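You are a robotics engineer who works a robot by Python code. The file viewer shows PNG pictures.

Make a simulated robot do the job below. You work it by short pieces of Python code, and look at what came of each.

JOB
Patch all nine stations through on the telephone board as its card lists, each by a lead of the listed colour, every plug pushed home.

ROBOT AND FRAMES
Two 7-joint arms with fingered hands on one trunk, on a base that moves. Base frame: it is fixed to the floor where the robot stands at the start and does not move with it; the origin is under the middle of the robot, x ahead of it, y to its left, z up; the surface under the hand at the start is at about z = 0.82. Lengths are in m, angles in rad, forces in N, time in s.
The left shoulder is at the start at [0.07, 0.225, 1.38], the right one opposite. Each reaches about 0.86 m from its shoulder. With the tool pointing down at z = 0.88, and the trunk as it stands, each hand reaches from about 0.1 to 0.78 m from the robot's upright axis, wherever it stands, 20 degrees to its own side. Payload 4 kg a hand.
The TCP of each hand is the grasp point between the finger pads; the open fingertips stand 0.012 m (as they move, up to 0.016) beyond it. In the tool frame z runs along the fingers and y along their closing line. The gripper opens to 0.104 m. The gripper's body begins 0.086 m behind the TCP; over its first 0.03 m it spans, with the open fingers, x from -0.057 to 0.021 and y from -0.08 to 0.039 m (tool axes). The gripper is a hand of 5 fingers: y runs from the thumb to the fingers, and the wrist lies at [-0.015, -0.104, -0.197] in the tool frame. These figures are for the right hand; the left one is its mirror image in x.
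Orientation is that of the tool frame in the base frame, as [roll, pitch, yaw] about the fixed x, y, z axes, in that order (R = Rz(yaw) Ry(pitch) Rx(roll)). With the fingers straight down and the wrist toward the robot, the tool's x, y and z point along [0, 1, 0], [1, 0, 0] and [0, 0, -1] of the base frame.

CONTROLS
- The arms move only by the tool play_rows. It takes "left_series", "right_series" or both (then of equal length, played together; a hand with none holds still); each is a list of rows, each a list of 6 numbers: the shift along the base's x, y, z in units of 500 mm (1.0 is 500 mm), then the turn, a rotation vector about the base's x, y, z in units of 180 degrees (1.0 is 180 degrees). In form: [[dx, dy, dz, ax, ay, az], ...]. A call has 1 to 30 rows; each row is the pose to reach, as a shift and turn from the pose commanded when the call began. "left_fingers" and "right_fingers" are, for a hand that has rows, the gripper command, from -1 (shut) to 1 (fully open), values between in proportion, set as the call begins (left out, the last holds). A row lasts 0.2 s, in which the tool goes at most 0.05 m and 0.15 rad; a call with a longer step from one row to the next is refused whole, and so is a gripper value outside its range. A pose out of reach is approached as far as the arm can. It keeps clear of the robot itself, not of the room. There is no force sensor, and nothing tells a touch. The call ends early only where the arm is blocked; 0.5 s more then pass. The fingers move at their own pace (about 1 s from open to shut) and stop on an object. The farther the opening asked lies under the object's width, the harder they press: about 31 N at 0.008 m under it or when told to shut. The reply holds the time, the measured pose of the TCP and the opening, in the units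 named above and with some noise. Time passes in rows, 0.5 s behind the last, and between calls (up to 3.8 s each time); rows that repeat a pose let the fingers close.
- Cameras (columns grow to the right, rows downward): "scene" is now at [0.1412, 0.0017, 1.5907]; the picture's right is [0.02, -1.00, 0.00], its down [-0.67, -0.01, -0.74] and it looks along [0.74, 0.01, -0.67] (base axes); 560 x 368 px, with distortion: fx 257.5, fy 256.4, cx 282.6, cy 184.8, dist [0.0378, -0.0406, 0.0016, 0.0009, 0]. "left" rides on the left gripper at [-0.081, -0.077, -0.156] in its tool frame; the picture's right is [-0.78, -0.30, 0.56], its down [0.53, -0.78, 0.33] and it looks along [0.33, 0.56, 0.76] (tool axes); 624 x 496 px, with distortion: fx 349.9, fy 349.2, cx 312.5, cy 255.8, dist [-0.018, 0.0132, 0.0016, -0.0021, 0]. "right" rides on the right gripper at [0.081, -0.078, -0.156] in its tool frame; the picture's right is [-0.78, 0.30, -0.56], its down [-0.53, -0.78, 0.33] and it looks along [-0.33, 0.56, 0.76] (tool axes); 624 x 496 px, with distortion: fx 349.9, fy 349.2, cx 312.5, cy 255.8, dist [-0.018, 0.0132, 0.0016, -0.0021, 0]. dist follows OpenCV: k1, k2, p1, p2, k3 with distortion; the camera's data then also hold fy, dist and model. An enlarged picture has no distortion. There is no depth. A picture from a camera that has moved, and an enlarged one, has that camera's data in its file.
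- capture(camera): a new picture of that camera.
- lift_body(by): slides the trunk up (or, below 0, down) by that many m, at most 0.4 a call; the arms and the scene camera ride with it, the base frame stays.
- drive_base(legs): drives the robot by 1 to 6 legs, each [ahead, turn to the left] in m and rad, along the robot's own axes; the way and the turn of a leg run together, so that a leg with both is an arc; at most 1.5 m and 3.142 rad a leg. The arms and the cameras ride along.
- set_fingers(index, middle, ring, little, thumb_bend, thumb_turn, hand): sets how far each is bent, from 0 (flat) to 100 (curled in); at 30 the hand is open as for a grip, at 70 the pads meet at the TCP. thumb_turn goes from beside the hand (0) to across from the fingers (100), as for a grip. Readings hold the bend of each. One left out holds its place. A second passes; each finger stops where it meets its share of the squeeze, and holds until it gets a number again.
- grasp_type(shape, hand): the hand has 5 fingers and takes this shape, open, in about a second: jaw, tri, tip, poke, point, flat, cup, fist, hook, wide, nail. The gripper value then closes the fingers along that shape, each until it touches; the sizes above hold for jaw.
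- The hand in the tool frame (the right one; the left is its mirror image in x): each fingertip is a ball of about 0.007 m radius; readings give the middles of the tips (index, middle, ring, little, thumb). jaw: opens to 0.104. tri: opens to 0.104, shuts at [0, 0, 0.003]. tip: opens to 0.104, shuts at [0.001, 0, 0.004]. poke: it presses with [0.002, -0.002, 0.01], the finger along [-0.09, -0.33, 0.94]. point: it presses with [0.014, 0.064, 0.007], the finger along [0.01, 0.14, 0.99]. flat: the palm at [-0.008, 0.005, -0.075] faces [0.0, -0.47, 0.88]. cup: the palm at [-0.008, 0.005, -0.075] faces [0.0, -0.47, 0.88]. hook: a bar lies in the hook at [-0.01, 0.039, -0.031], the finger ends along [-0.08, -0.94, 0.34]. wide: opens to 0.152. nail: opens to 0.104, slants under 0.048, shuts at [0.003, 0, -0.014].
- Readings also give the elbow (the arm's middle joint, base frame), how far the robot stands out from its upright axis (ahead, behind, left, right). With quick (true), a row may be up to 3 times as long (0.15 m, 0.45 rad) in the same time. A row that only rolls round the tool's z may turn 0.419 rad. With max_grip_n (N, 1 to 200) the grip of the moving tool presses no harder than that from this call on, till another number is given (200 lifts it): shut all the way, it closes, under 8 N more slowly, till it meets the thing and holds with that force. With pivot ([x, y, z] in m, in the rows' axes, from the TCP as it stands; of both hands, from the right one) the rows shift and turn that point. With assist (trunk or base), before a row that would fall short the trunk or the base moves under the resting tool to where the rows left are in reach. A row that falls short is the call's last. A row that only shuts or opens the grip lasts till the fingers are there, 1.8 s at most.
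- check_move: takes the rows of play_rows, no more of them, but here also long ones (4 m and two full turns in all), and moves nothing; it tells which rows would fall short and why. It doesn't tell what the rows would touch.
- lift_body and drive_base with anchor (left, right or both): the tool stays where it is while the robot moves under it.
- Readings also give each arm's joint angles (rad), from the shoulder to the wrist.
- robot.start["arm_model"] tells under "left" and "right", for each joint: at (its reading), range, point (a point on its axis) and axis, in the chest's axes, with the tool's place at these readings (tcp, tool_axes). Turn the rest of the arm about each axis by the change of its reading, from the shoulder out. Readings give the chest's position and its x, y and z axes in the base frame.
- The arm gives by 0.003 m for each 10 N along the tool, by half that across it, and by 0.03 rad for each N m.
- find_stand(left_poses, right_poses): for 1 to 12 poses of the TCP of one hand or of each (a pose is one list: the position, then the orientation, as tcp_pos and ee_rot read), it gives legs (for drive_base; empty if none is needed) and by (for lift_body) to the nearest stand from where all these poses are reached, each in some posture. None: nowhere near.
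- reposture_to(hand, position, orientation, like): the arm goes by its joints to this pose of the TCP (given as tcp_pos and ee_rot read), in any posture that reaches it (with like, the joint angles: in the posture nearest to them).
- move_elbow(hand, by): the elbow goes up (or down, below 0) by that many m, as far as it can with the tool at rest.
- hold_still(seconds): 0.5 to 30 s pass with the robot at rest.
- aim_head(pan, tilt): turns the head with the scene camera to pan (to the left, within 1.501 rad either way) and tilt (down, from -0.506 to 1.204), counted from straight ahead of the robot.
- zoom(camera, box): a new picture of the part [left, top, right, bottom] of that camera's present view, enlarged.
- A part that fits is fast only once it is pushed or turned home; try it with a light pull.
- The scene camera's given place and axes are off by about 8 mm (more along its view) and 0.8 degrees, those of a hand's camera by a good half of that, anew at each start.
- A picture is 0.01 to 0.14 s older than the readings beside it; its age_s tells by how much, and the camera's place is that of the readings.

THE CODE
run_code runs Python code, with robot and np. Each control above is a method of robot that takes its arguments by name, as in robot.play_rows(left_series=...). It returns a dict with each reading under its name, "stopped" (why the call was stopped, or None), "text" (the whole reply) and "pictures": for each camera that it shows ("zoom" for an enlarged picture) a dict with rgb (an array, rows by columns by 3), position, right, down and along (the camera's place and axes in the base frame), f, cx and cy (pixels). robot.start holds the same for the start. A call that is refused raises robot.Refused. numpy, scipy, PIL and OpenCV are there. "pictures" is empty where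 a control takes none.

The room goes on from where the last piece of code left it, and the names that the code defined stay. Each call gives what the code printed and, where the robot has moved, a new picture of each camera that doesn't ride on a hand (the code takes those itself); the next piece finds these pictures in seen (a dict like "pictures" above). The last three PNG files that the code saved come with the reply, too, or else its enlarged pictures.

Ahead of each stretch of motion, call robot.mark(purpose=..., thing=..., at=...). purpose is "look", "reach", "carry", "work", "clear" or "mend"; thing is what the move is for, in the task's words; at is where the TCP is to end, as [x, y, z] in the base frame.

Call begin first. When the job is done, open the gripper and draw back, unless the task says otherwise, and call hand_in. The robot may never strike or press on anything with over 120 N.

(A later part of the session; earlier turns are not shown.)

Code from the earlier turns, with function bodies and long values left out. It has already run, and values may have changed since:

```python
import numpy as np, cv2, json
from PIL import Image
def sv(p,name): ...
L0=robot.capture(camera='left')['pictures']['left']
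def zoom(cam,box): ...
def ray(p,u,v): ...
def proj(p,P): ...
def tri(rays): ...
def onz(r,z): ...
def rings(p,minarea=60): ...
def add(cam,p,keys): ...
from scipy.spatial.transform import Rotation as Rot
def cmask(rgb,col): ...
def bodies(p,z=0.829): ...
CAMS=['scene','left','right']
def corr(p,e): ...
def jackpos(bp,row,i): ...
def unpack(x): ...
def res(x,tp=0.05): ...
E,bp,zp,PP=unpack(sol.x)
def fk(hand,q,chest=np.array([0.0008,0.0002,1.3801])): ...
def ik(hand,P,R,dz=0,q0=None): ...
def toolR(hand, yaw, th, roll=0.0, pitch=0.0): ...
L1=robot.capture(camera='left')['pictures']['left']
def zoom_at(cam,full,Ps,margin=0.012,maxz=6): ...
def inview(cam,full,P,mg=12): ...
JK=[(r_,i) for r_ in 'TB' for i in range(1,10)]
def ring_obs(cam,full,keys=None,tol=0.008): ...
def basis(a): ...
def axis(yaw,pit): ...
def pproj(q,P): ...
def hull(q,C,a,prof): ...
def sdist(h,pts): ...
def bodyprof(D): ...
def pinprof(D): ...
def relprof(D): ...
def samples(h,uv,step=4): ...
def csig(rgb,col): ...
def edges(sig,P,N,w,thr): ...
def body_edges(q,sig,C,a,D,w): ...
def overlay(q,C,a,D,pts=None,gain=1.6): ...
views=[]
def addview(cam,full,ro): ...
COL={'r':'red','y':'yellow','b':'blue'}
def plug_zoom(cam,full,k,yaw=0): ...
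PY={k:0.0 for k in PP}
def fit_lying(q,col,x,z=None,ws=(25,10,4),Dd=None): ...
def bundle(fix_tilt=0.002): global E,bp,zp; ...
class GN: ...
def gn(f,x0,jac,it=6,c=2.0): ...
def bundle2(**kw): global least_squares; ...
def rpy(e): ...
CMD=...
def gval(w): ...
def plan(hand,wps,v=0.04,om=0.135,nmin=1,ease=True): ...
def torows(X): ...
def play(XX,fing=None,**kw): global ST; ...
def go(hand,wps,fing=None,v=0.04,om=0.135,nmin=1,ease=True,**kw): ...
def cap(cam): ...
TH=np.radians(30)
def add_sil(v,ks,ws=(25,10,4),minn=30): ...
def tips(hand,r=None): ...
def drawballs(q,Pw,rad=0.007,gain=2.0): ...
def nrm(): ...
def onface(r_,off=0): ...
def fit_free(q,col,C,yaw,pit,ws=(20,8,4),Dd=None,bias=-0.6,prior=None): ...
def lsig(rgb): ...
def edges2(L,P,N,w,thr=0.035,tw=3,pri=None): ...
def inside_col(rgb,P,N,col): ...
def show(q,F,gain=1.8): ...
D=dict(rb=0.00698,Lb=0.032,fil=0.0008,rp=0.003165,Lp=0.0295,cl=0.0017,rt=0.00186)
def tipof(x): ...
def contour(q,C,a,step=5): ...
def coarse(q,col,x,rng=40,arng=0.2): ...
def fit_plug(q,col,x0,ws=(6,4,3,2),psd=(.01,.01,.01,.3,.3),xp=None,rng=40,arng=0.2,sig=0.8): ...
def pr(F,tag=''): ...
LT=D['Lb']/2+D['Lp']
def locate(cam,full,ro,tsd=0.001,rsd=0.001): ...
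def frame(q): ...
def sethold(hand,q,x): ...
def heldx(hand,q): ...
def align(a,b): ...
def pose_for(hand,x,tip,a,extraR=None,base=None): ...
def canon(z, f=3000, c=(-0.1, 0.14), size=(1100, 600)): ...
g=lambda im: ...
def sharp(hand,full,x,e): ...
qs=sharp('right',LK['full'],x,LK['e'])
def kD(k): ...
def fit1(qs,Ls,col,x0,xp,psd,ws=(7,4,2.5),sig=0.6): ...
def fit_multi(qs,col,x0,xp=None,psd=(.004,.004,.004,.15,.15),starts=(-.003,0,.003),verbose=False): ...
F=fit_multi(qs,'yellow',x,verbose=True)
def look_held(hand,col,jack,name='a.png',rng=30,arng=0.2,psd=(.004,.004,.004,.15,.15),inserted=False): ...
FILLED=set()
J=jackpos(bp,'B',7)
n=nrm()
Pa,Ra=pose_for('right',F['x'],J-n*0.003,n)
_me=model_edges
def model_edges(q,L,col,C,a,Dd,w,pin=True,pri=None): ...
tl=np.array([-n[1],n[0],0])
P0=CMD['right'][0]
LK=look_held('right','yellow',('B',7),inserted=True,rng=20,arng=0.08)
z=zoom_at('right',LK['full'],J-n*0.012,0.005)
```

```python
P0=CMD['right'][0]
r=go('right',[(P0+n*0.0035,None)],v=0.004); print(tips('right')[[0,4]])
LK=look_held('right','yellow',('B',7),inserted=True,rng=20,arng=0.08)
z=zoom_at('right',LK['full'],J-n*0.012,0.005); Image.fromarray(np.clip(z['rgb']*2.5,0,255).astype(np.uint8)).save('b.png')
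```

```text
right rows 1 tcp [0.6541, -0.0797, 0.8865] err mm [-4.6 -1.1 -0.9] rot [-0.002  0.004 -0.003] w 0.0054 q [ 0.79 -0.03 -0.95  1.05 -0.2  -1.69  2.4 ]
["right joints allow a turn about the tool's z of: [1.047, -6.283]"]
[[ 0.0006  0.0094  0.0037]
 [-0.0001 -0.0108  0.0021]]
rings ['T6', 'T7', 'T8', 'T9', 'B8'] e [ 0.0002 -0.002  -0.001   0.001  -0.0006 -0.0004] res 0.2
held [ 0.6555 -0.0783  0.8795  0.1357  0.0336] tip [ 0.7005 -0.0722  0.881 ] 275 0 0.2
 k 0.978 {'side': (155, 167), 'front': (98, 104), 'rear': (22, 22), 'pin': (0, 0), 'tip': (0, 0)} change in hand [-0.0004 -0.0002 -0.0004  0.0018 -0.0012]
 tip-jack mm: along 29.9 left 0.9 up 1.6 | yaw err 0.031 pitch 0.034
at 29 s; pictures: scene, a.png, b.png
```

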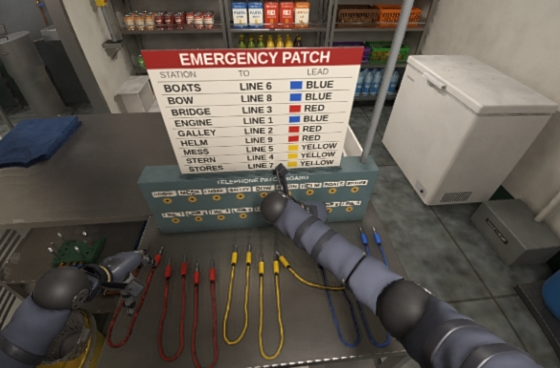

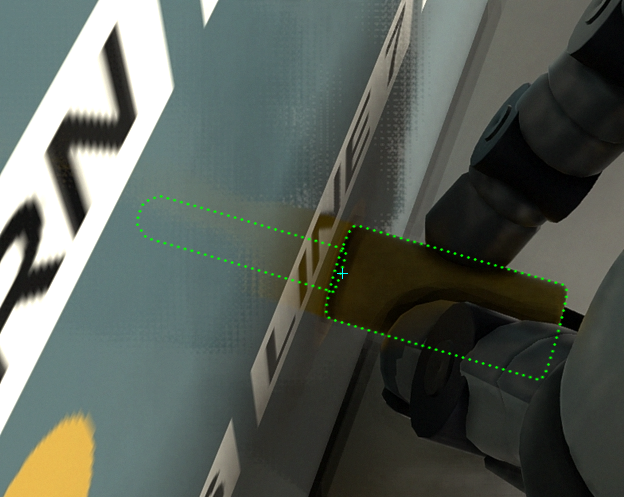

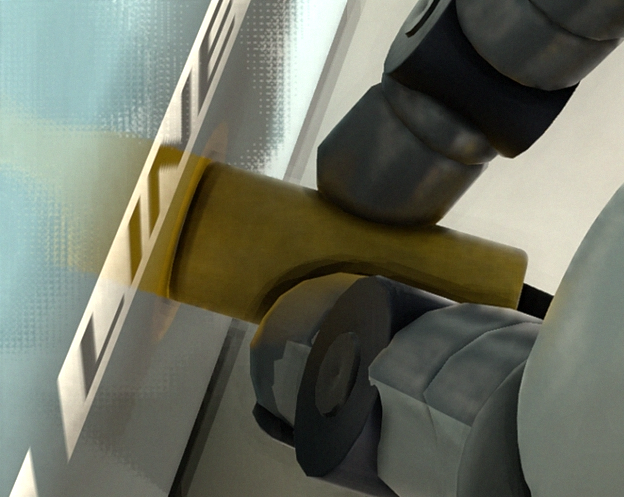

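```python
FILLED.add(('B',7)); INS=[LK]
P0,R0_=CMD['right']
robot.mark(purpose='clear',thing='yellow plug in LINE 7',at=[0.535,-0.22,0.90])
r=go('right',[(P0-n*0.0065,None)],v=0.01)
P0,R0_=CMD['right']; Rn=toolR('right',PY['b4'],TH)
X=plan('right',[(P0-R0_[:,2]*0.035,None),(np.array([0.575,-0.14,0.925]),None),(np.array([0.535,-0.22,0.90]),Rn)],v=0.035)
X=np.r_[np.zeros((1,6)),X]
r=play({'right':X},{'right':gval(0.032)})
def scene_zoom(box=(140,175,420,359),name='a.png',k=2):
    z=zoom('scene',box); Image.fromarray(np.clip(z['rgb']*1.3,0,255).astype(np.uint8)).resize((560*k,369*k),Image.LANCZOS).save(name); return corr(z,E['scene'])
zs=scene_zoom(); zs2=scene_zoom((250,200,360,272),'b.png')
```

```text
right rows 1 tcp [0.6525, -0.0787, 0.8869] err mm [ 0.3  0.5 -0.5] rot [ 0.     0.001 -0.001] w 0.0053 q [ 0.78 -0.02 -0.95  1.08 -0.21 -1.7   2.41]
["right joints allow a turn about the tool's z of: [1.047, -6.283]"]
right rows 9 tcp [0.5354, -0.2203, 0.8977] err mm [ 0.4 -0.3 -2.3] rot [0.005 0.003 0.004] w 0.0327 q [ 0.48  0.51 -0.89  1.86 -0.13 -1.84  2.35]
["right joints allow a turn about the tool's z of: [0.873, -6.283]"]
at 33 s; pictures: scene, a.png, b.png
```

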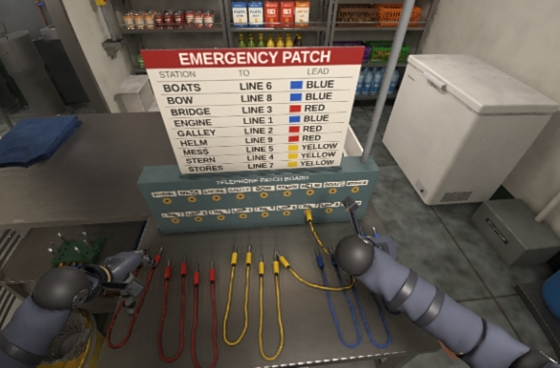

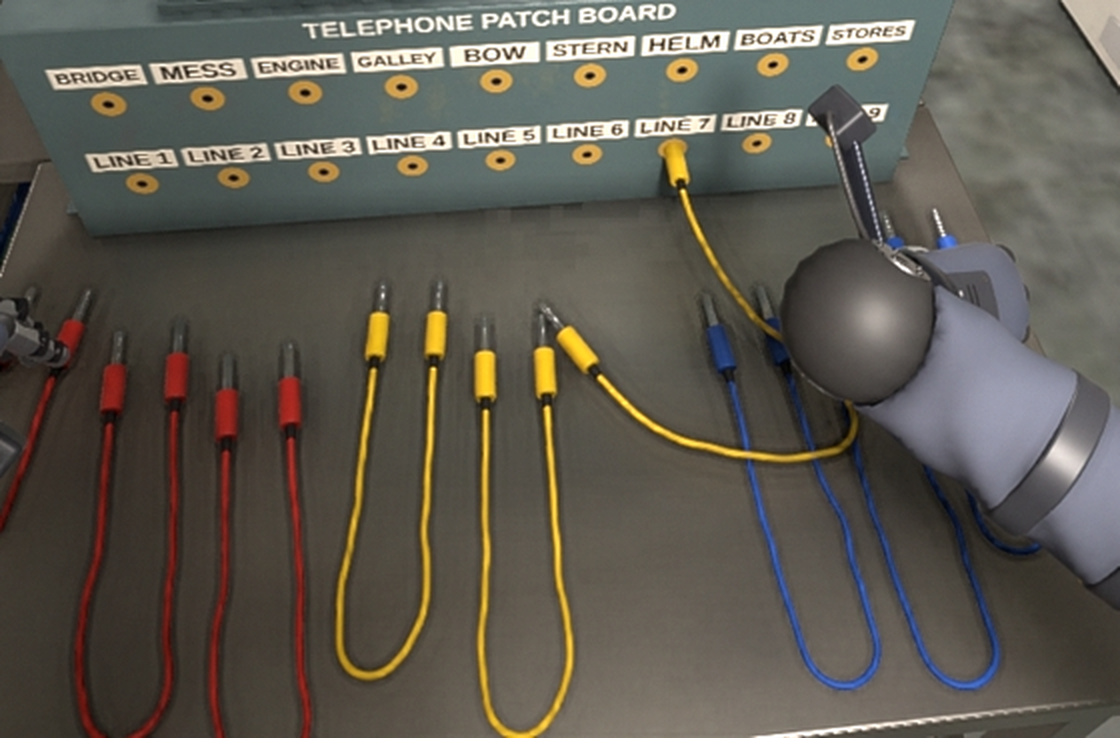

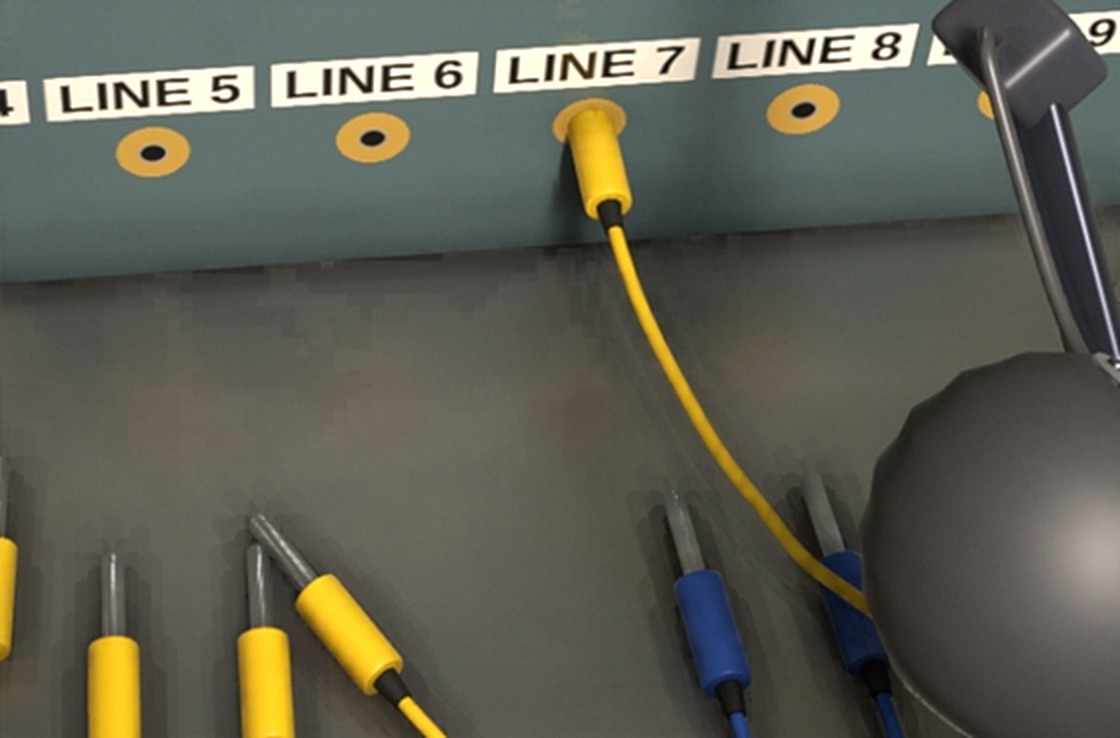

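```python
R6=cap('right'); Image.fromarray(np.clip(R6['rgb']*1.5,0,255).astype(np.uint8)).resize((1248,992),Image.LANCZOS).save('a.png')
for uv in ((682,190),(700,245),(735,295),(775,330),(853,420),(830,450),(750,455),(680,438),(605,380),(578,348),(541,305)):
    print(uv,[onz(ray(zs,uv[0]/2,uv[1]/2),zz)[:2] for zz in (0.822,0.86)])
```

```text
(682, 190) [array([ 0.6771, -0.0891]), array([ 0.6465, -0.0837])]
(700, 245) [array([ 0.6235, -0.0992]), array([ 0.5959, -0.0933])]
(735, 295) [array([ 0.5791, -0.1215]), array([ 0.5541, -0.1142])]
(775, 330) [array([ 0.5503, -0.1472]), array([ 0.527 , -0.1384])]
(853, 420) [array([ 0.4828, -0.1904]), array([ 0.4634, -0.1792])]
(830, 450) [array([ 0.4618, -0.1713]), array([ 0.4436, -0.1612])]
(750, 455) [array([ 0.4577, -0.1182]), array([ 0.4397, -0.1112])]
(680, 438) [array([ 0.4685, -0.0732]), array([ 0.4499, -0.0687])]
(605, 380) [array([ 0.5094, -0.0242]), array([ 0.4885, -0.0226])]
(578, 348) [array([ 0.5337, -0.0055]), array([ 0.5113, -0.0049])]
(541, 305) [array([0.5682, 0.0217]), array([0.5439, 0.0207])]
at 33 s; pictures: a.png
```

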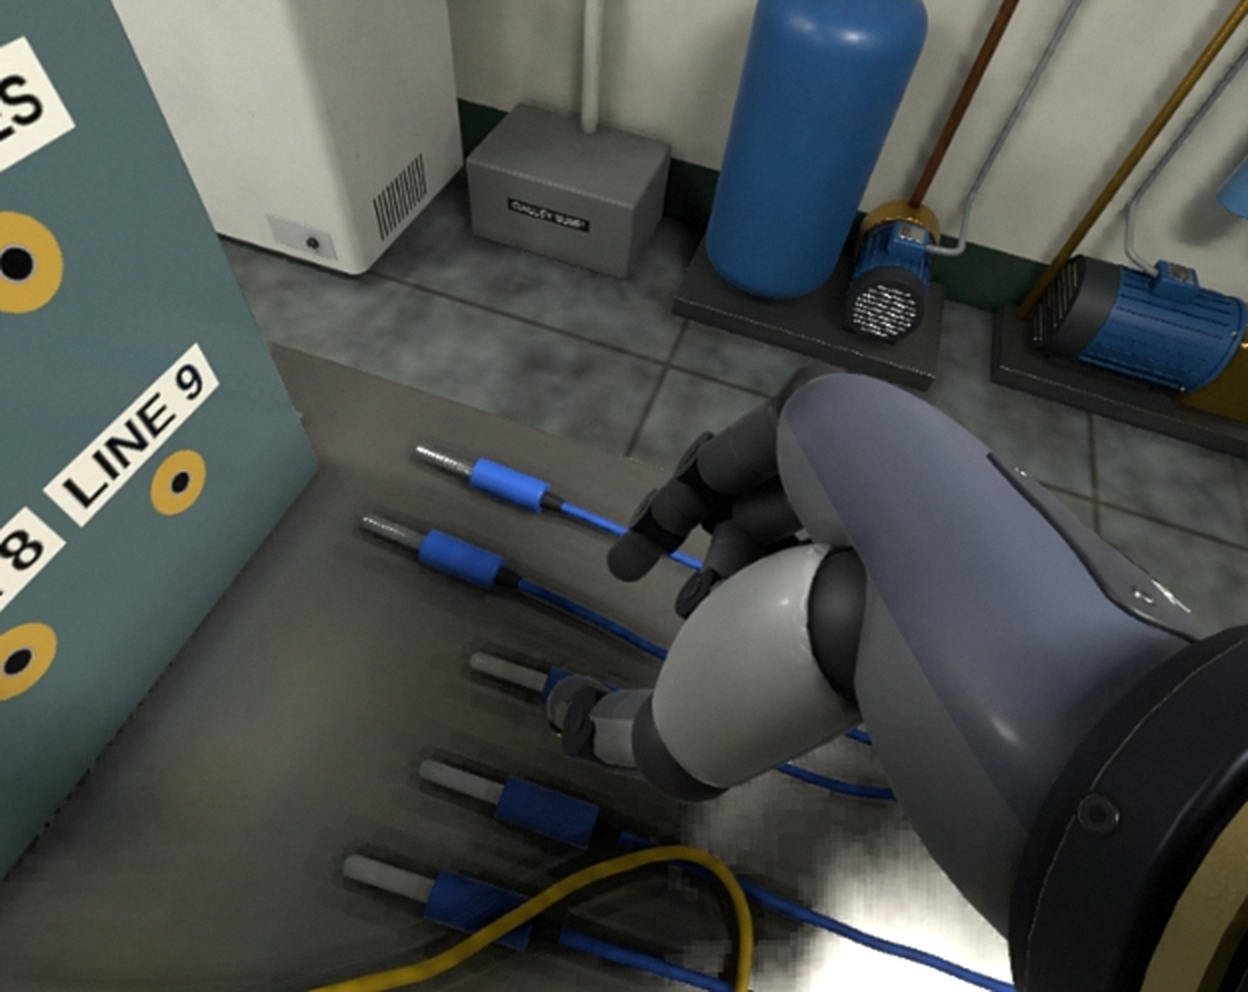

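```python
def fit_lie(q,col,x0,rng=16,arng=0.08,ws=(5,3,2)):
    x0=np.array(x0,float); x1=coarse(q,col,x0,rng,arng) if rng else x0
    return fit1([q],[lsig(q['rgb'])],col,x1,x1,(.004,.004,1e-6,.1,1e-5),ws=ws)
for v in views:
    v['pp']=[]
    for p,k,_ in v['sil']:
        q=corr(p,E[v['cam']]+v['e']); F=fit_lie(q,COL[k[0]],np.r_[PP[k],zp,PY[k],0],rng=0,ws=(3,2,2) if v['cam']=='scene' else (4,3,2))
        if F['nb']>25 and F['npin']>10: v['pp'].append((p,k,pproj(q,np.array([F['x'][:3],tipof(F['x'])]))))
        else: print('skip',v['cam'],k,F['nb'],F['npin'])
def addring(cam,full,ro):
    v=addview(cam,full,ro); v['pp']=[]; v['e']=np.zeros(6); return v
addring('right',R6,ring_obs('right',R6,[k for k in JK if k not in FILLED]))
def bundle(show=True):
    global E,bp,zp
    ks=sorted(set(k for v in views for _,k,_ in v['pp'])); nv=len(views); o=26+6*nv
    x0=np.r_[np.ravel([E[c] for c in CAMS]),bp,zp,np.ravel([v.get('e',np.zeros(6)) for v in views]),np.ravel([np.r_[PP[k],PY[k]] for k in ks])]
    def vres(x,j):
        v=views[j]; ci=CAMS.index(v['cam']); e=x[6*ci:6*ci+6]+x[26+6*j:32+6*j]; r=[]; qf=corr(v['full'],e)
        def Q(p): return {**qf,'f':p['f'],'cx':p['cx'],'cy':p['cy']}
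        for p,k,uv in v['rings']: r+=list((pproj(Q(p),jackpos(x[18:25],*k))-uv)/0.35)
        for p,k,uv in v['pp']:
            y=x[o+3*ks.index(k):][:3]; C=np.r_[y[:2],x[25]]
            r+=list((pproj(Q(p),np.array([C,C+axis(y[2],0)*LT]))-uv).ravel()/0.5)
        return np.r_[r,x[26+6*j:29+6*j]/0.0008,x[29+6*j:32+6*j]/0.0008]
    pw=np.zeros(len(x0)); pw[:18]=1/np.repeat([.006,.01,.003,.006,.003,.006],3); pw[24]=1/0.001
    def f(x): return np.concatenate([vres(x,j) for j in range(nv)]+[(pw*x)[:26]])
    def jac(x):
        B=[]
        for j,v in enumerate(views):
            r0=vres(x,j); J=np.zeros((len(r0),len(x))); ci=CAMS.index(v['cam'])
            for i in list(range(18,26))+list(range(26+6*j,32+6*j))+[o+3*ks.index(k)+t for k in set(k for _,k,_ in v['pp']) for t in range(3)]:
                xx=x.copy();xx[i]+=1e-6;J[:,i]=(vres(xx,j)-r0)/1e-6
            J[:-6,6*ci:6*ci+6]=J[:-6,26+6*j:32+6*j]; B.append(J)
        B.append(np.diag(pw)[:26]); return np.vstack(B)
    s=gn(f,x0,jac); x=s.x; sd=np.sqrt(np.diag(np.linalg.inv(s.jac.T@s.jac)))
    E={c:x[6*i:6*i+6] for i,c in enumerate(CAMS)}; bp=x[18:25]; zp=x[25]
    for j,v in enumerate(views): v['e']=x[26+6*j:32+6*j]
    for i,k in enumerate(ks): PP[k]=x[o+3*i:][:2].copy(); PY[k]=x[o+3*i+2]
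    print('cost',round(s.cost,1),len(s.fun),'bp',bp,'zp',round(zp,4))
    if show: print(E); print(sd[:18]); print(sd[18:26]); print('view rms',[float(np.sqrt(np.mean(vres(x,j)**2)).round(2)) for j in range(nv)])
addring('right',INS[0]['full'],INS[0]['ro'])
bundle()
for k in PP: print(k,PP[k],round(PY[k],3))
TH=np.radians(35); n=nrm()
for hand,jk in (('left',('T',7)),('right',('T',3)),('left',('B',1)),('right',('B',9))):
    for ro in (0,30,45,60):
        q_,e_,pts=ik(hand,jackpos(bp,*jk)-n*0.012,toolR(hand,bp[3],TH,np.radians(ro)),-0.1); print(hand,jk,ro,round(e_,3),q_.round(2))
```

```text
cost 29.8 464 bp [0.657  0.0556 0.8789 0.1059 0.0659 0.0849 0.0002] zp 0.826
{'scene': array([-0.0029,  0.0041,  0.0101, -0.0103,  0.0144, -0.0036]), 'left': array([ 0.0008,  0.0011,  0.0026, -0.0007, -0.0027,  0.0022]), 'right': array([ 0.0027,  0.0034, -0.0068, -0.0011, -0.0015,  0.0012])}
[0.0012 0.0015 0.002  0.0011 0.0016 0.0014 0.0016 0.0009 0.0019 0.0017 0.0013 0.0016 0.0008 0.0008 0.0021 0.0007 0.001  0.0017]
[0.0009 0.0008 0.0021 0.0019 0.0001 0.0001 0.0007 0.0021]
view rms [0.28, 0.23, 0.33, 0.33, 0.26, 0.36, 0.27, 0.37, 0.3, 0.54]
b1 [ 0.5317 -0.1053] 0.164
b2 [ 0.5383 -0.1456] 0.163
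b4 [ 0.5393 -0.2195] 0.132
r1 [0.5275 0.3946] -0.01
r2 [0.5272 0.3535] -0.011
r3 [0.4941 0.3096] 0.225
r4 [0.5033 0.2695] 0.225
r5 [0.477  0.2286] 0.225
r6 [0.4862 0.1886] 0.224
y1 [0.5372 0.1373] 0.037
y2 [0.5389 0.0963] 0.038
y3 [0.5083 0.059 ] 0.081
y4 [0.5116 0.018 ] 0.081
y5 [ 0.5208 -0.0166] 0.068
y6 [ 0.5237 -0.0576] 0.068
b3 [ 0.5338 -0.1791] 0.131
b5 [ 0.6098 -0.2476] 0.051
b6 [ 0.6122 -0.2885] 0.05
left ('T', 7) 0 0.025 [ 1.24 -0.35 -1.57  0.68  0.53 -1.76  2.9 ]
left ('T', 7) 30 0.0 [ 0.84 -0.35 -0.65  0.97 -0.22 -1.64  2.69]
left ('T', 7) 45 0.0 [ 0.69 -0.35 -0.44  1.17 -0.23 -1.53  2.61]
left ('T', 7) 60 0.0 [ 0.58 -0.35 -0.3   1.3  -0.11 -1.4   2.55]
right ('T', 3) 0 0.057 [ 1.2  -0.35 -1.57  0.89  0.45 -1.72  2.86]
right ('T', 3) 30 0.006 [ 1.17 -0.35 -1.35  0.8   0.54 -1.46  2.95]
right ('T', 3) 45 0.0 [ 0.88 -0.35 -0.83  0.96  0.14 -1.43  2.77]
right ('T', 3) 60 0.0 [ 0.71 -0.35 -0.59  1.1   0.11 -1.31  2.64]
left ('B', 1) 0 0.0 [ 0.34  0.02 -0.11  1.48 -0.71 -1.42  1.95]
left ('B', 1) 30 0.0 [ 0.35  0.02  0.18  1.58 -0.21 -1.42  1.81]
left ('B', 1) 45 0.0 [ 0.36  0.05  0.29  1.55  0.07 -1.44  1.79]
left ('B', 1) 60 0.0 [ 0.36  0.1   0.37  1.48  0.36 -1.45  1.79]
right ('B', 9) 0 0.0 [ 0.46 -0.16 -0.12  1.27 -0.81 -1.26  1.89]
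right ('B', 9) 30 0.0 [ 0.5  -0.15  0.14  1.36 -0.3  -1.32  1.7 ]
right ('B', 9) 45 0.0 [ 0.54 -0.15  0.31  1.32 -0.08 -1.37  1.62]
right ('B', 9) 60 0.0 [ 0.56 -0.07  0.37  1.24  0.2  -1.42  1.62]
at 33 s; pictures: 202_zoom.png
```

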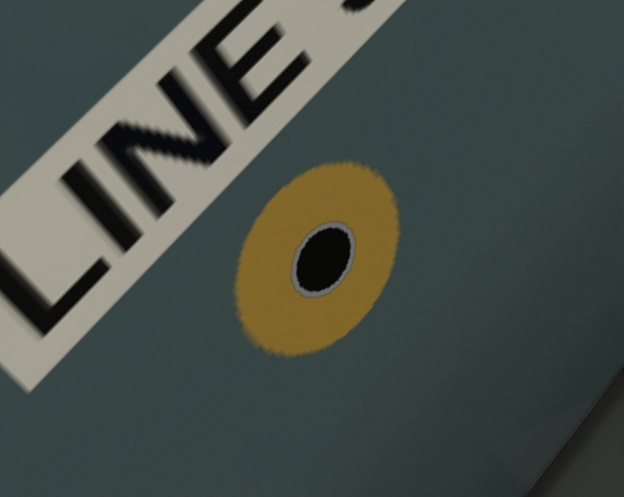

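```python
ZG=0.8332
def grasp_pose(hand,C,yaw,back=0.004,th=None,roll=0.):
    R=toolR(hand,yaw,TH if th is None else th,roll); a=axis(yaw,0)
    P=np.array([C[0],C[1],0])-a*(back+0.0037*np.sin(TH if th is None else th))+R[:,1]*[1,1,0]*0.001; P[2]=ZG+(C[2]-zp if len(C)>2 else 0)
    return P,R
def midR(Ra,Rb,t=0.5): return Rot.from_rotvec(t*Rot.from_matrix(Rb@Ra.T).as_rotvec()).as_matrix()@Ra
def chk(hand,X):
    t=robot.check_move(**{hand+'_series':torows(X)})['text']; print(t.split('\n')[0] if 'every row' in t else t); return 'every row' in t
Pg,Rg=grasp_pose('left',PP['r6'],PY['r6'])
robot.mark(purpose='reach',thing='plug of a red lead',at=Pg.tolist())
ST=robot.grasp_type(shape='tip',hand='left')
X=plan('left',[(Pg+[-0.02,0.06,0.07],midR(CMD['left'][1],Rg)),(Pg+[0,0,0.04],Rg)])
if chk('left',X): r=play({'left':X},{'left':gval(0.03)})
L2=cap('left'); sv(L2,'a.png')
def add_pp(v,ks,rng=30):
    for k in ks:
        if not inview(v['cam'],v['full'],np.r_[PP[k],zp],25): continue
        z=plug_zoom(v['cam'],v['full'],k,PY[k]); q=corr(z,E[v['cam']]); F=fit_lie(q,COL[k[0]],np.r_[PP[k],zp,PY[k],0],rng=rng)
        ok=F['nb']>60 and F['npin']>40; print(k,(1000*(F['x'][:2]-PP[k])).round(1),round(F['x'][3]-PY[k],3),F['parts'],ok)
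        if ok: v['pp'].append((z,k,pproj(q,np.array([F['x'][:3],tipof(F['x'])]))))
v=addring('left',L2,ring_obs('left',L2,[k for k in JK if k not in FILLED])); print([k for _,k,_ in v['rings']]); add_pp(v,['r1','r2','r3','r4','r5','r6','y1'])
bundle(); print(v['e'])
```

```text
every row is in reach
left rows 15 tcp [0.479, 0.1875, 0.8737] err mm [-1.  -0.7  0.5] rot [ 0.003 -0.002 -0.   ] w 0.0301 q [ 0.09 -0.03 -0.51  1.78 -0.87 -1.83  2.26]
["left joints allow a turn about the tool's z of: [6.283, -0.349]"]
[('B', 1), ('B', 2)]
r1 [ 2.  -1.3] 0.016 {'side': (114, 114), 'front': (31, 31), 'rear': (5, 6), 'pin': (101, 101), 'tip': (7, 11)} True
r2 [ 2. -1.] 0.006 {'side': (130, 130), 'front': (28, 30), 'rear': (11, 11), 'pin': (109, 109), 'tip': (10, 12)} True
r3 [ 2.  -1.1] 0.004 {'side': (140, 140), 'front': (31, 36), 'rear': (11, 13), 'pin': (113, 113), 'tip': (16, 16)} True
r4 [ 2.1 -1.1] 0.003 {'side': (141, 141), 'front': (19, 36), 'rear': (7, 13), 'pin': (112, 112), 'tip': (19, 19)} True
r5 [ 2.  -1.1] 0.002 {'side': (98, 98), 'front': (26, 36), 'rear': (4, 8), 'pin': (117, 117), 'tip': (18, 18)} True
r6 [ 2.1 -1.1] 0.001 {'side': (83, 83), 'front': (22, 34), 'rear': (2, 6), 'pin': (116, 116), 'tip': (19, 19)} True
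y1 [ 2.5 -1.3] 0.003 {'side': (140, 140), 'front': (38, 41), 'rear': (3, 6), 'pin': (111, 111), 'tip': (21, 21)} True
cost 40.9 502 bp [ 0.6579  0.0554  0.8788  0.104   0.066   0.0849 -0.0001] zp 0.8258
{'scene': array([-0.0035,  0.0038,  0.0102, -0.0102,  0.0156, -0.0023]), 'left': array([ 0.    ,  0.0005,  0.0035,  0.0005, -0.0024,  0.0039]), 'right': array([ 0.0023,  0.0032, -0.0066, -0.0015, -0.0006,  0.0029])}
[0.0009 0.0011 0.0012 0.001  0.0011 0.001  0.0007 0.0007 0.0012 0.0007 0.0008 0.0011 0.0007 0.0006 0.0012 0.0006 0.0008 0.0011]
[0.0005 0.0005 0.0013 0.0012 0.     0.0001 0.0006 0.0013]
view rms [0.3, 0.36, 0.36, 0.34, 0.38, 0.36, 0.28, 0.39, 0.27, 0.58, 0.58]
[-0.0003 -0.0001  0.0003  0.0002 -0.      0.0012]
at 37 s; pictures: scene, a.png
```

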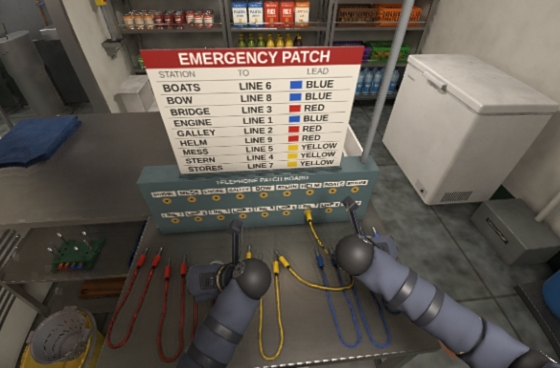

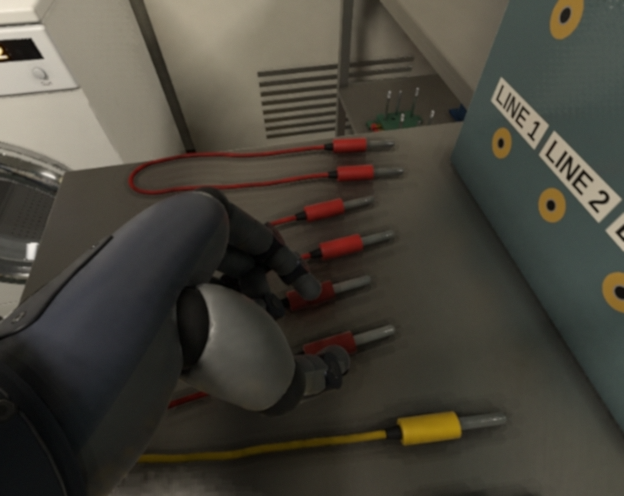

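```python
MS={'left':[],'right':[]}
def msample(hand,full,r): MS[hand].append(rpy(r[hand+'_ee_rot']).T@(full['position']-np.array(r[hand+'_tcp_pos'])))
for full,r_ in ((L0,robot.start),(L2,ST)): msample('left',full,r_)
MS['left'].append(np.array([-0.081,-0.077,-0.156])); MS['left'].append(rpy([3.141,0,1.57]).T@(L1['position']-[0.4337,0.3358,0.8813]))
MS['right']=[np.array(m) for m in ([0.0808,-0.0767,-0.1546],[0.0796,-0.0788,-0.154],[0.0828,-0.0786,-0.154],[0.0817,-0.079,-0.1545],[0.081,-0.078,-0.156])]
print(np.array(MS['left']),np.mean(MS['left'],0),np.mean(MS['right'],0))
def resync(hand,full,e,wt=1.0):
    msample(hand,full,ST)
    P=full['position']+frame(full)@e[:3]-rpy(ST[hand+'_ee_rot'])@np.mean(MS[hand],0)
    print('true-CMD mm',((P-CMD[hand][0])*1e3).round(1)); CMD[hand][0]=CMD[hand][0]+wt*(P-CMD[hand][0])
resync('left',L2,v['e'])
Pg,Rg=grasp_pose('left',PP['r6'],PY['r6'])
robot.mark(purpose='reach',thing='plug of a red lead',at=Pg.tolist())
r=go('left',[(Pg+[0,0,0.012],Rg),(Pg,Rg)],v=0.015); print(tips('left')[[0,4]])
def look_grasp(hand,col,x0,name='a.png',rng=40,arng=0.25):
    full=cap(hand); a=axis(x0[3],0)
    z=zoom_at(hand,full,[x0[:3]-a*0.03,tipof(x0)+a*0.005],0.012); q=corr(z,E[hand])
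    x1=coarse(q,col,x0,rng,arng); F=fit_multi(sharp(hand,full,x1,np.zeros(6)),col,x1,xp=x0)
    pr(F,'grasp'); print(' k %.3f'%F['k'],F['parts'],'moved',F['x']-x0)
    Image.fromarray(overlay(q,F['x'][:3],axis(*F['x'][3:5]),F['D'],None,1.8)).save(name); sethold(hand,q,F['x'])
    return dict(F=F,q=q,full=full)
G=look_grasp('left','red',np.r_[PP['r6'],zp,PY['r6'],0],'a.png')
r=play({'left':np.zeros((2,6))},{'left':-1}); print(tips('left')[[0,4]])
G=look_grasp('left','red',np.r_[PP['r6'],zp,PY['r6'],0],'b.png')
```

```text
[[-0.0803 -0.0788 -0.1573]
 [-0.0808 -0.0785 -0.157 ]
 [-0.081  -0.077  -0.156 ]
 [-0.0813 -0.0792 -0.1575]] [-0.0808 -0.0784 -0.157 ] [ 0.0812 -0.0782 -0.1546]
true-CMD mm [-1.3 -0.5  0.3]
left rows 4 tcp [0.483, 0.1884, 0.8317] err mm [ 2.  -0.  -1.5] rot [-0.001 -0.    -0.002] w 0.0302 q [ 0.07 -0.03 -0.49  1.67 -0.86 -1.73  2.34]
["left joints allow a turn about the tool's z of: [3.84, -0.349]"]
[[-0.0003  0.022   0.0046]
 [ 0.0003 -0.0235  0.0037]]
grasp [ 0.4874  0.1892  0.827   0.23   -0.0126] tip [0.5317 0.1996 0.8264] 457 322 0.11
 k 1.004 {'side': (367, 367), 'front': (72, 113), 'rear': (18, 18), 'pin': (293, 293), 'tip': (29, 29)} moved [ 0.0002  0.0004  0.0011  0.0073 -0.0126]
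left rows 2 tcp [0.4827, 0.1883, 0.8317] err mm [ 1.7 -0.1 -1.5] rot [ 0.     0.001 -0.003] w 0.0076 q [ 0.07 -0.03 -0.49  1.67 -0.86 -1.73  2.34]
["left joints allow a turn about the tool's z of: [3.84, -0.349]"]
[[-0.0023  0.0093  0.0045]
 [-0.0001 -0.0136  0.0031]]
grasp [ 0.4878  0.1901  0.8257  0.1283 -0.002 ] tip [0.5329 0.1959 0.8257] 277 324 0.3
 k 1.008 {'side': (173, 179), 'front': (77, 114), 'rear': (27, 30), 'pin': (295, 295), 'tip': (29, 29)} moved [ 0.0006  0.0013 -0.0001 -0.0944 -0.002 ]
at 40 s; pictures: scene, a.png, b.png
```

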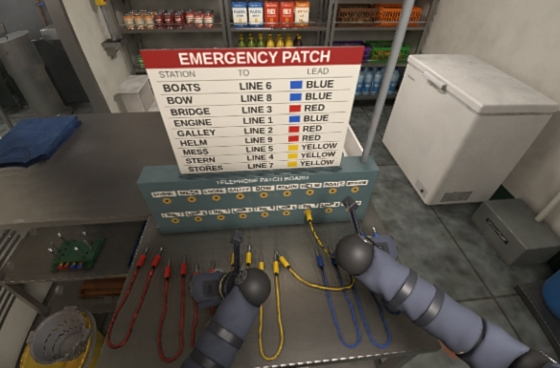

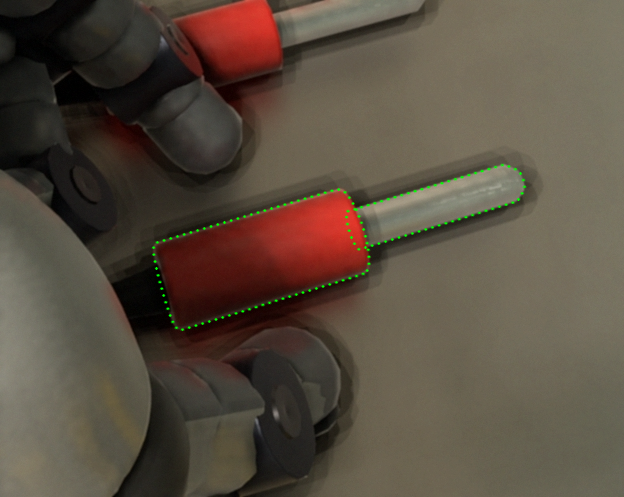

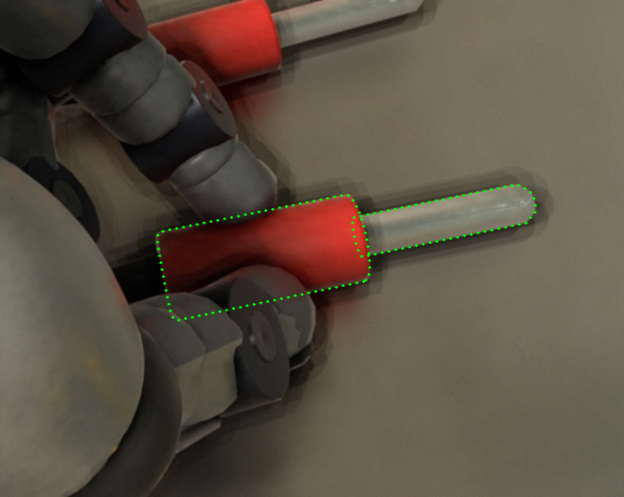

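```python
def carry_plan(hand,x,jack,via,roll=0.,gap=0.010,v=0.035,lift=0.02):
    n=nrm(); J=jackpos(bp,*jack); s=1 if hand=='right' else -1
    Pt,Rt=pose_for(hand,x,J-n*gap,n,Rot.from_rotvec(n*roll*s).as_matrix()); P0,R0_=CMD[hand]
    wps=[(P0+[0,0,lift],R0_)]+[(np.array(p),midR(R0_,Rt,t)) for p,t in via]+[(Pt-n*0.02,Rt),(Pt,Rt)]
    return plan(hand,wps,v=v),Pt
X,Pt=carry_plan('left',G['F']['x'],('T',7),[([0.495,0.16,0.94],0.15),([0.53,0.03,0.99],0.6)],roll=np.radians(45))
XR=plan('right',[([0.47,-0.30,0.92],None)],v=0.025)
if chk('left',X):
    robot.mark(purpose='carry',thing='red plug to HELM',at=Pt.tolist())
    r=play({'left':X,'right':XR}); print(tips('left')[[0,4]])
    LK=look_held('left','red',('T',7)); sv(LK['full'],'b.png'); zs=scene_zoom(name='c.png')
```

```text
left hand would fall short: row 5, 6, 7, 8, 9, 10, 11, 12, 13 (row 5: the arm would meet the robot's body; short by 0.011 m and 0.035 rad; another posture of the arm reaches the last pose; with assist the robot looks for a place from which the rows are in reach)
left fingertips at the last pose, as now bent (base frame): [[0.613, -0.071, 0.961], [0.57, -0.059, 1.002], [0.553, -0.066, 1.003], [0.541, -0.069, 1.003], [0.614, -0.088, 0.976]]
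at 40 s; pictures: scene
```

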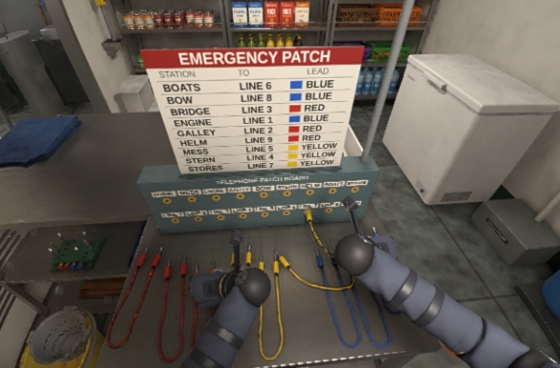

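```python
def chk2(XX,quiet=False):
    N=max(len(x) for x in XX.values()); args={h+'_series':torows(np.r_[X,np.repeat(X[-1:],N-len(X),0)]) for h,X in XX.items()}
    t=robot.check_move(**args)['text']; ok='fall short' not in t
    if not quiet: print('OK' if ok else [l for l in t.split('\n') if 'fingertips' not in l])
    return ok
for ro,via in ((45,[([0.50,0.17,0.91],0.45),([0.54,0.05,0.97],0.95)]),(55,[([0.50,0.17,0.91],0.4),([0.54,0.05,0.97],0.9)]),(65,[([0.50,0.17,0.91],0.4),([0.54,0.05,0.97],0.9)])):
    X,Pt=carry_plan('left',G['F']['x'],('T',7),via,roll=np.radians(ro)); print(ro,len(X)); chk2({'left':X,'right':XR})
print(ST['left_elbow'],ST['right_elbow'])
```

```text
45 14
OK
55 14
OK
65 15
OK
[0.1151, 0.2068, 0.9542] [0.2172, -0.373, 1.0228]
at 40 s; pictures: scene
```

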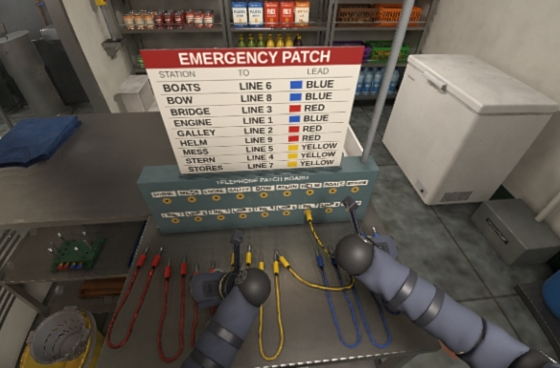

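```python
X,Pt=carry_plan('left',G['F']['x'],('T',7),[([0.50,0.17,0.91],0.42),([0.54,0.05,0.97],0.92)],roll=np.radians(48))
if chk2({'left':X,'right':XR}):
    robot.mark(purpose='carry',thing='red plug to HELM',at=Pt.tolist())
    r=play({'left':X,'right':XR}); print(tips('left')[[0,4]])
    LK=look_held('left','red',('T',7),rng=50,arng=0.3); sv(LK['full'],'b.png'); zs=scene_zoom(name='c.png')
```

```text
OK
left rows 14 tcp [0.6089, -0.0771, 0.9684] err mm [-0.   0.2 -0.9] rot [0.001 0.003 0.002] w 0.0 q [ 0.76 -0.12 -0.82  1.38  0.19 -1.69  3.  ]
right rows 14 tcp [0.471, -0.2999, 0.9197] err mm [ 1.   0.1 -0.3] rot [0.005 0.005 0.002] w 0.0327 q [ 0.29  0.8  -0.77  2.15 -0.03 -1.82  2.39]
["left joints allow a turn about the tool's z of: [4.887, -0.175]", "right joints allow a turn about the tool's z of: [0.698, -6.283]"]
[[-0.0019  0.0053  0.0046]
 [ 0.0022 -0.0015  0.0007]]
rings ['T5', 'T6', 'T7', 'T8', 'B5', 'B6', 'B8', 'B9'] e [-0.0014 -0.0008  0.0011  0.0003 -0.0009  0.0007] res 0.4
held [ 0.6098 -0.0815  0.9624  0.0955 -0.1142] tip [ 0.6548 -0.0772  0.9572] 0 11 0.52
 k 0.990 {'side': (0, 0), 'front': (0, 0), 'rear': (0, 0), 'pin': (2, 2), 'tip': (9, 14)} change in hand [-0.0045 -0.0004 -0.0016 -0.0095 -0.1096]
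 tip-jack mm: along -16.8 left 0.4 up -6.5 | yaw err -0.009 pitch -0.114
at 44 s; pictures: scene, a.png, b.png, c.png
```

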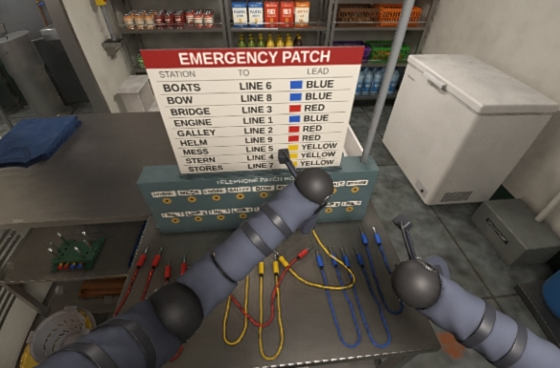

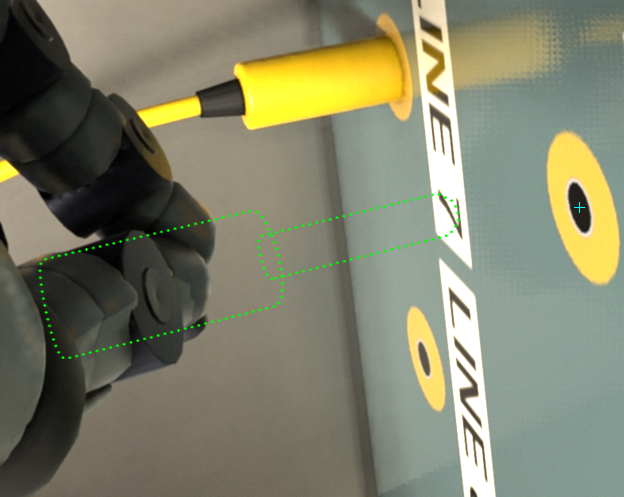

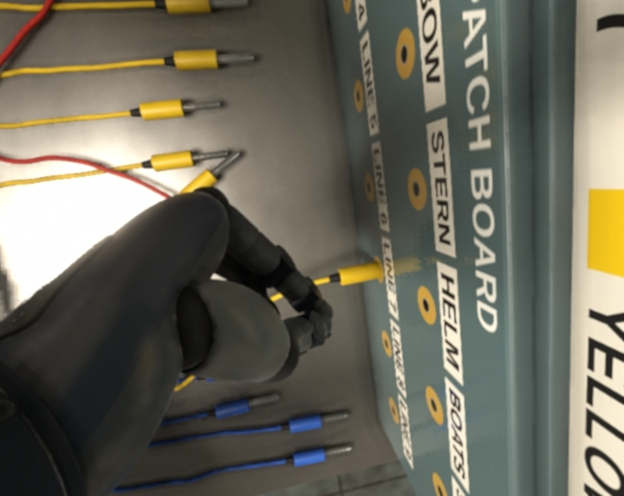

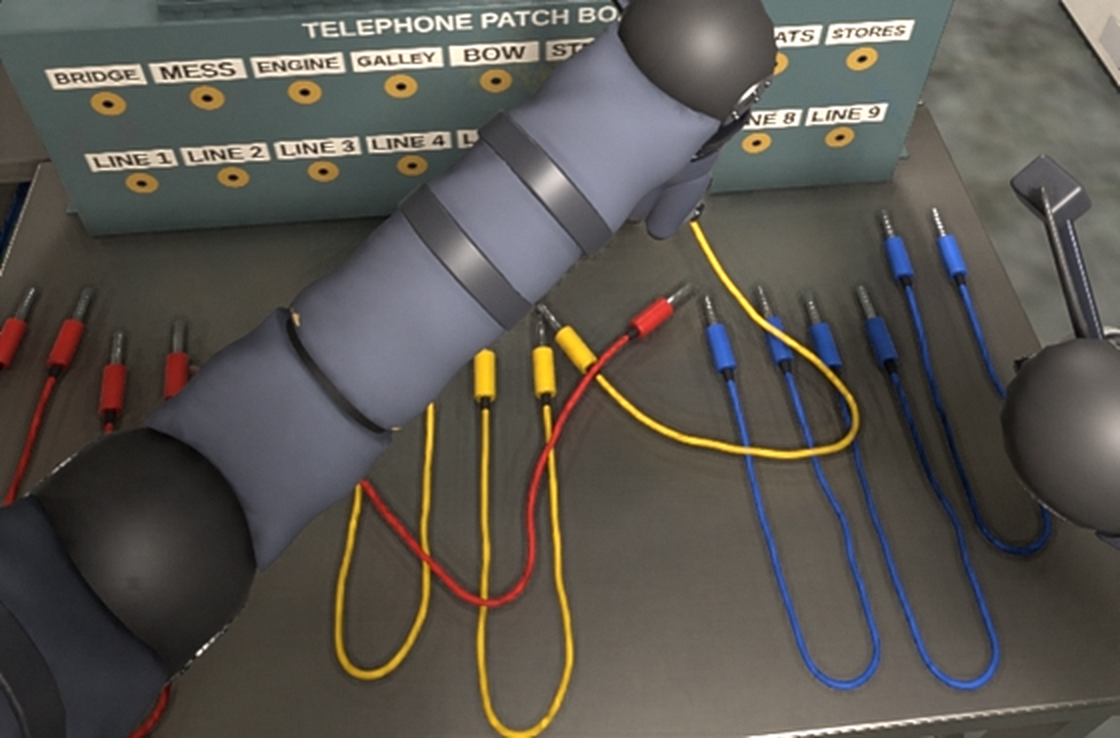

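```python
def find_plug(k,zq,uvb,uvt,sc=2,z=None):
    z=zp if z is None else z
    C=onz(ray(zq,uvb[0]/sc,uvb[1]/sc),z); T=onz(ray(zq,uvt[0]/sc,uvt[1]/sc),z); x=np.r_[C,np.arctan2(T[1]-C[1],T[0]-C[0]),0]
    full=cap('scene'); zz=zoom_at('scene',full,[C,T],0.03); q=corr(zz,E['scene'])
    F=fit_lie(q,COL[k[0]],x,rng=8,arng=0.2,ws=(3,2,2)); PP[k]=F['x'][:2]; PY[k]=F['x'][3]; print(k,F['x'],F['parts'])
    return overlay(q,F['x'][:3],axis(F['x'][3],0),D,None,1.5)
for v in views: v['pp']=[(p,k if k.endswith('_') else k+'_',uv) for p,k,uv in v['pp']]
for k in list(PP):
    if not k.endswith('_'): PP[k+'_']=PP[k].copy(); PY[k+'_']=PY[k]
im=find_plug('r6',zs,(653,317),(692,287)); im2=find_plug('y5',zs,(576,347),(541,306))
Image.fromarray(np.hstack([im,im2])).resize((1680,553),Image.LANCZOS).save('a.png')
addring('left',LK['full'],LK['ro']); bundle(False); resync('left',LK['full'],views[-1]['e'])
full=cap('left'); z=zoom('left',[200,230,380,373]); Image.fromarray(np.clip(z['rgb']*1.8,0,255).astype(np.uint8)).save('b.png')
```

```text
r6 [ 0.5564 -0.0574  0.8258 -0.8454 -0.    ] {'side': (41, 41), 'front': (11, 11), 'rear': (3, 3), 'pin': (25, 26), 'tip': (0, 0)}
y5 [ 0.5298 -0.0035  0.8258  0.6734  0.    ] {'side': (33, 42), 'front': (10, 11), 'rear': (3, 4), 'pin': (12, 18), 'tip': (4, 4)}
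cost 46.1 524 bp [ 0.6578  0.0556  0.8799  0.1042  0.066   0.0849 -0.0002] zp 0.8269
true-CMD mm [-0.4  0.9 -0.4]
at 44 s; pictures: a.png, b.png
```

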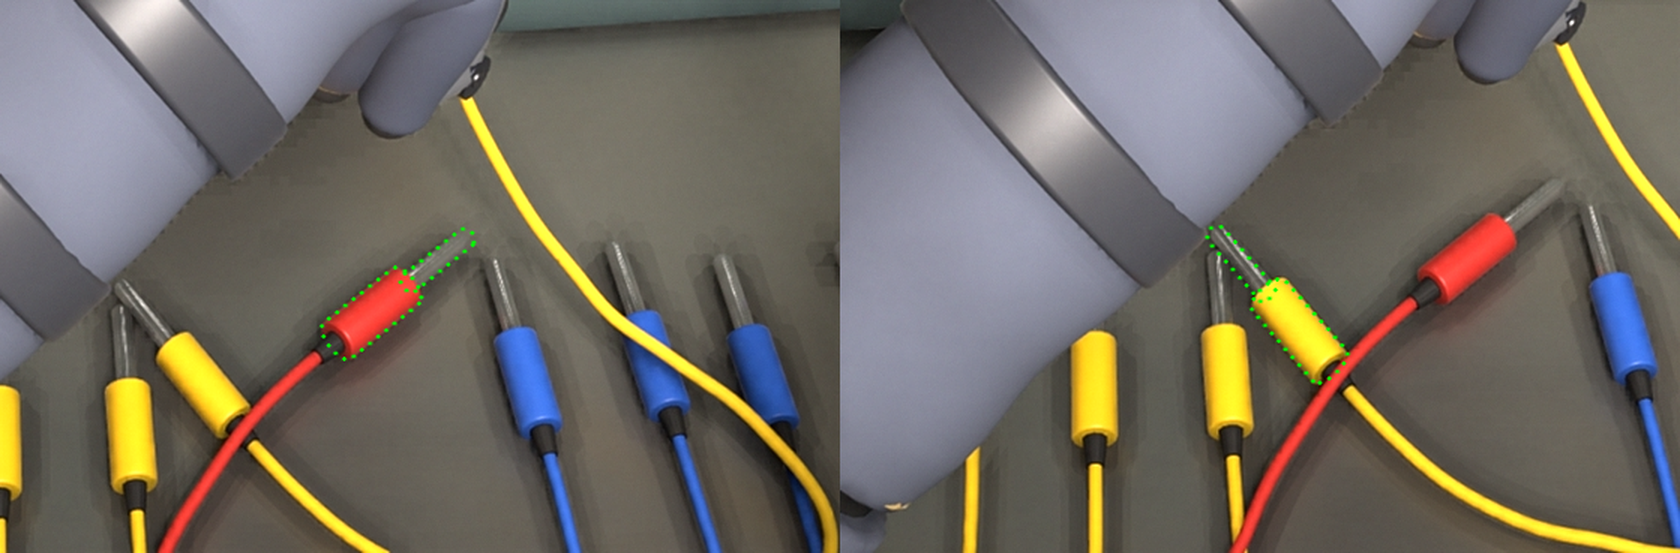

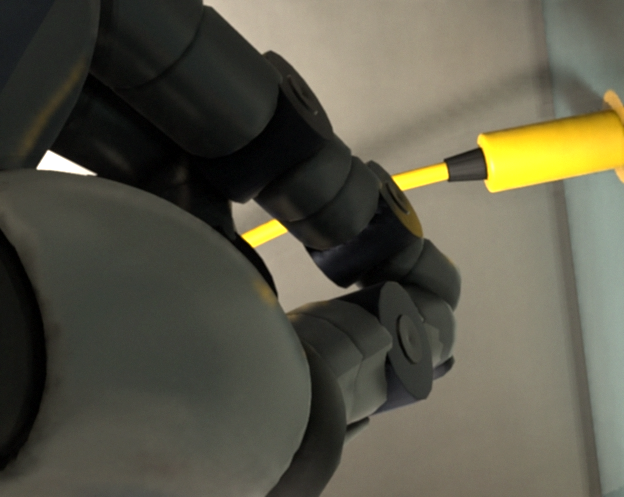

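```python
ZG=0.8295; YC={'left':0.08,'right':0.0}
Pg,Rg=grasp_pose('left',PP['r6'],PY['r6']+YC['left'],th=np.radians(27))
X=plan('left',[([0.565,-0.06,0.935],midR(CMD['left'][1],Rg,0.55)),(Pg+[0,0,0.03],Rg)],v=0.035)
robot.mark(purpose='mend',thing='dropped plug of the red lead',at=Pg.tolist())
if chk2({'left':X}):
    r=play({'left':X},{'left':gval(0.03)})
def hover_fit(hand,k,name='a.png',rng=30,arng=0.12):
    full=cap(hand); ro=ring_obs(hand,full,[kk for kk in JK if kk not in FILLED],tol=0.005)
    e,rs=locate(hand,full,ro) if ro else (np.zeros(6),np.zeros(1)); print('rings',[kk[0]+str(kk[1]) for _,kk,_ in ro],'e',e,'res',np.abs(rs).max().round(1))
    x0=np.r_[PP[k],zp,PY[k],0]; a=axis(PY[k],0)
    z=zoom_at(hand,full,[x0[:3]-a*0.03,tipof(x0)+a*0.005],0.014); q=corr(z,E[hand]+e)
    F=fit_lie(q,COL[k[0]],x0,rng=rng,arng=arng); print('lying',F['x'],F['parts'],'moved',F['x']-x0)
    F2=fit_multi([q],COL[k[0]],F['x'],starts=(0,),psd=(.003,.003,.002,.1,.08)); pr(F2,'free')
    Image.fromarray(overlay(q,F['x'][:3],axis(*F['x'][3:5]),D,None,1.8)).save(name)
    resync(hand,full,e); return dict(F=F,F2=F2,full=full,e=e,ro=ro,q=q)
H=hover_fit('left','r6'); sv(H['full'],'b.png')
```

```text
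OK
left rows 11 tcp [0.5551, -0.0521, 0.8581] err mm [ 2.1  0.7 -1.4] rot [-0.001  0.004  0.003] w 0.0291 q [ 0.88  0.1  -1.5   1.44  0.11 -1.53  2.37]
["left joints allow a turn about the tool's z of: [6.283, -1.396]"]
rings ['B1', 'B2', 'B3', 'B4', 'B5', 'B6', 'B8'] e [-0.0001  0.0017 -0.0002 -0.0003  0.0005  0.0002] res 0.3
lying [ 0.5559 -0.0567  0.8269 -0.8414 -0.    ] {'side': (78, 78), 'front': (2, 9), 'rear': (18, 21), 'pin': (101, 102), 'tip': (4, 5)} moved [-0.0004  0.0007 -0.      0.004  -0.    ]
free [ 0.5552 -0.0572  0.8291 -0.8023 -0.1019] tip [ 0.5867 -0.0898  0.8245] 130 116 0.1
true-CMD mm [ 1.1  0.6 -0.9]
at 46 s; pictures: scene, a.png, b.png
```

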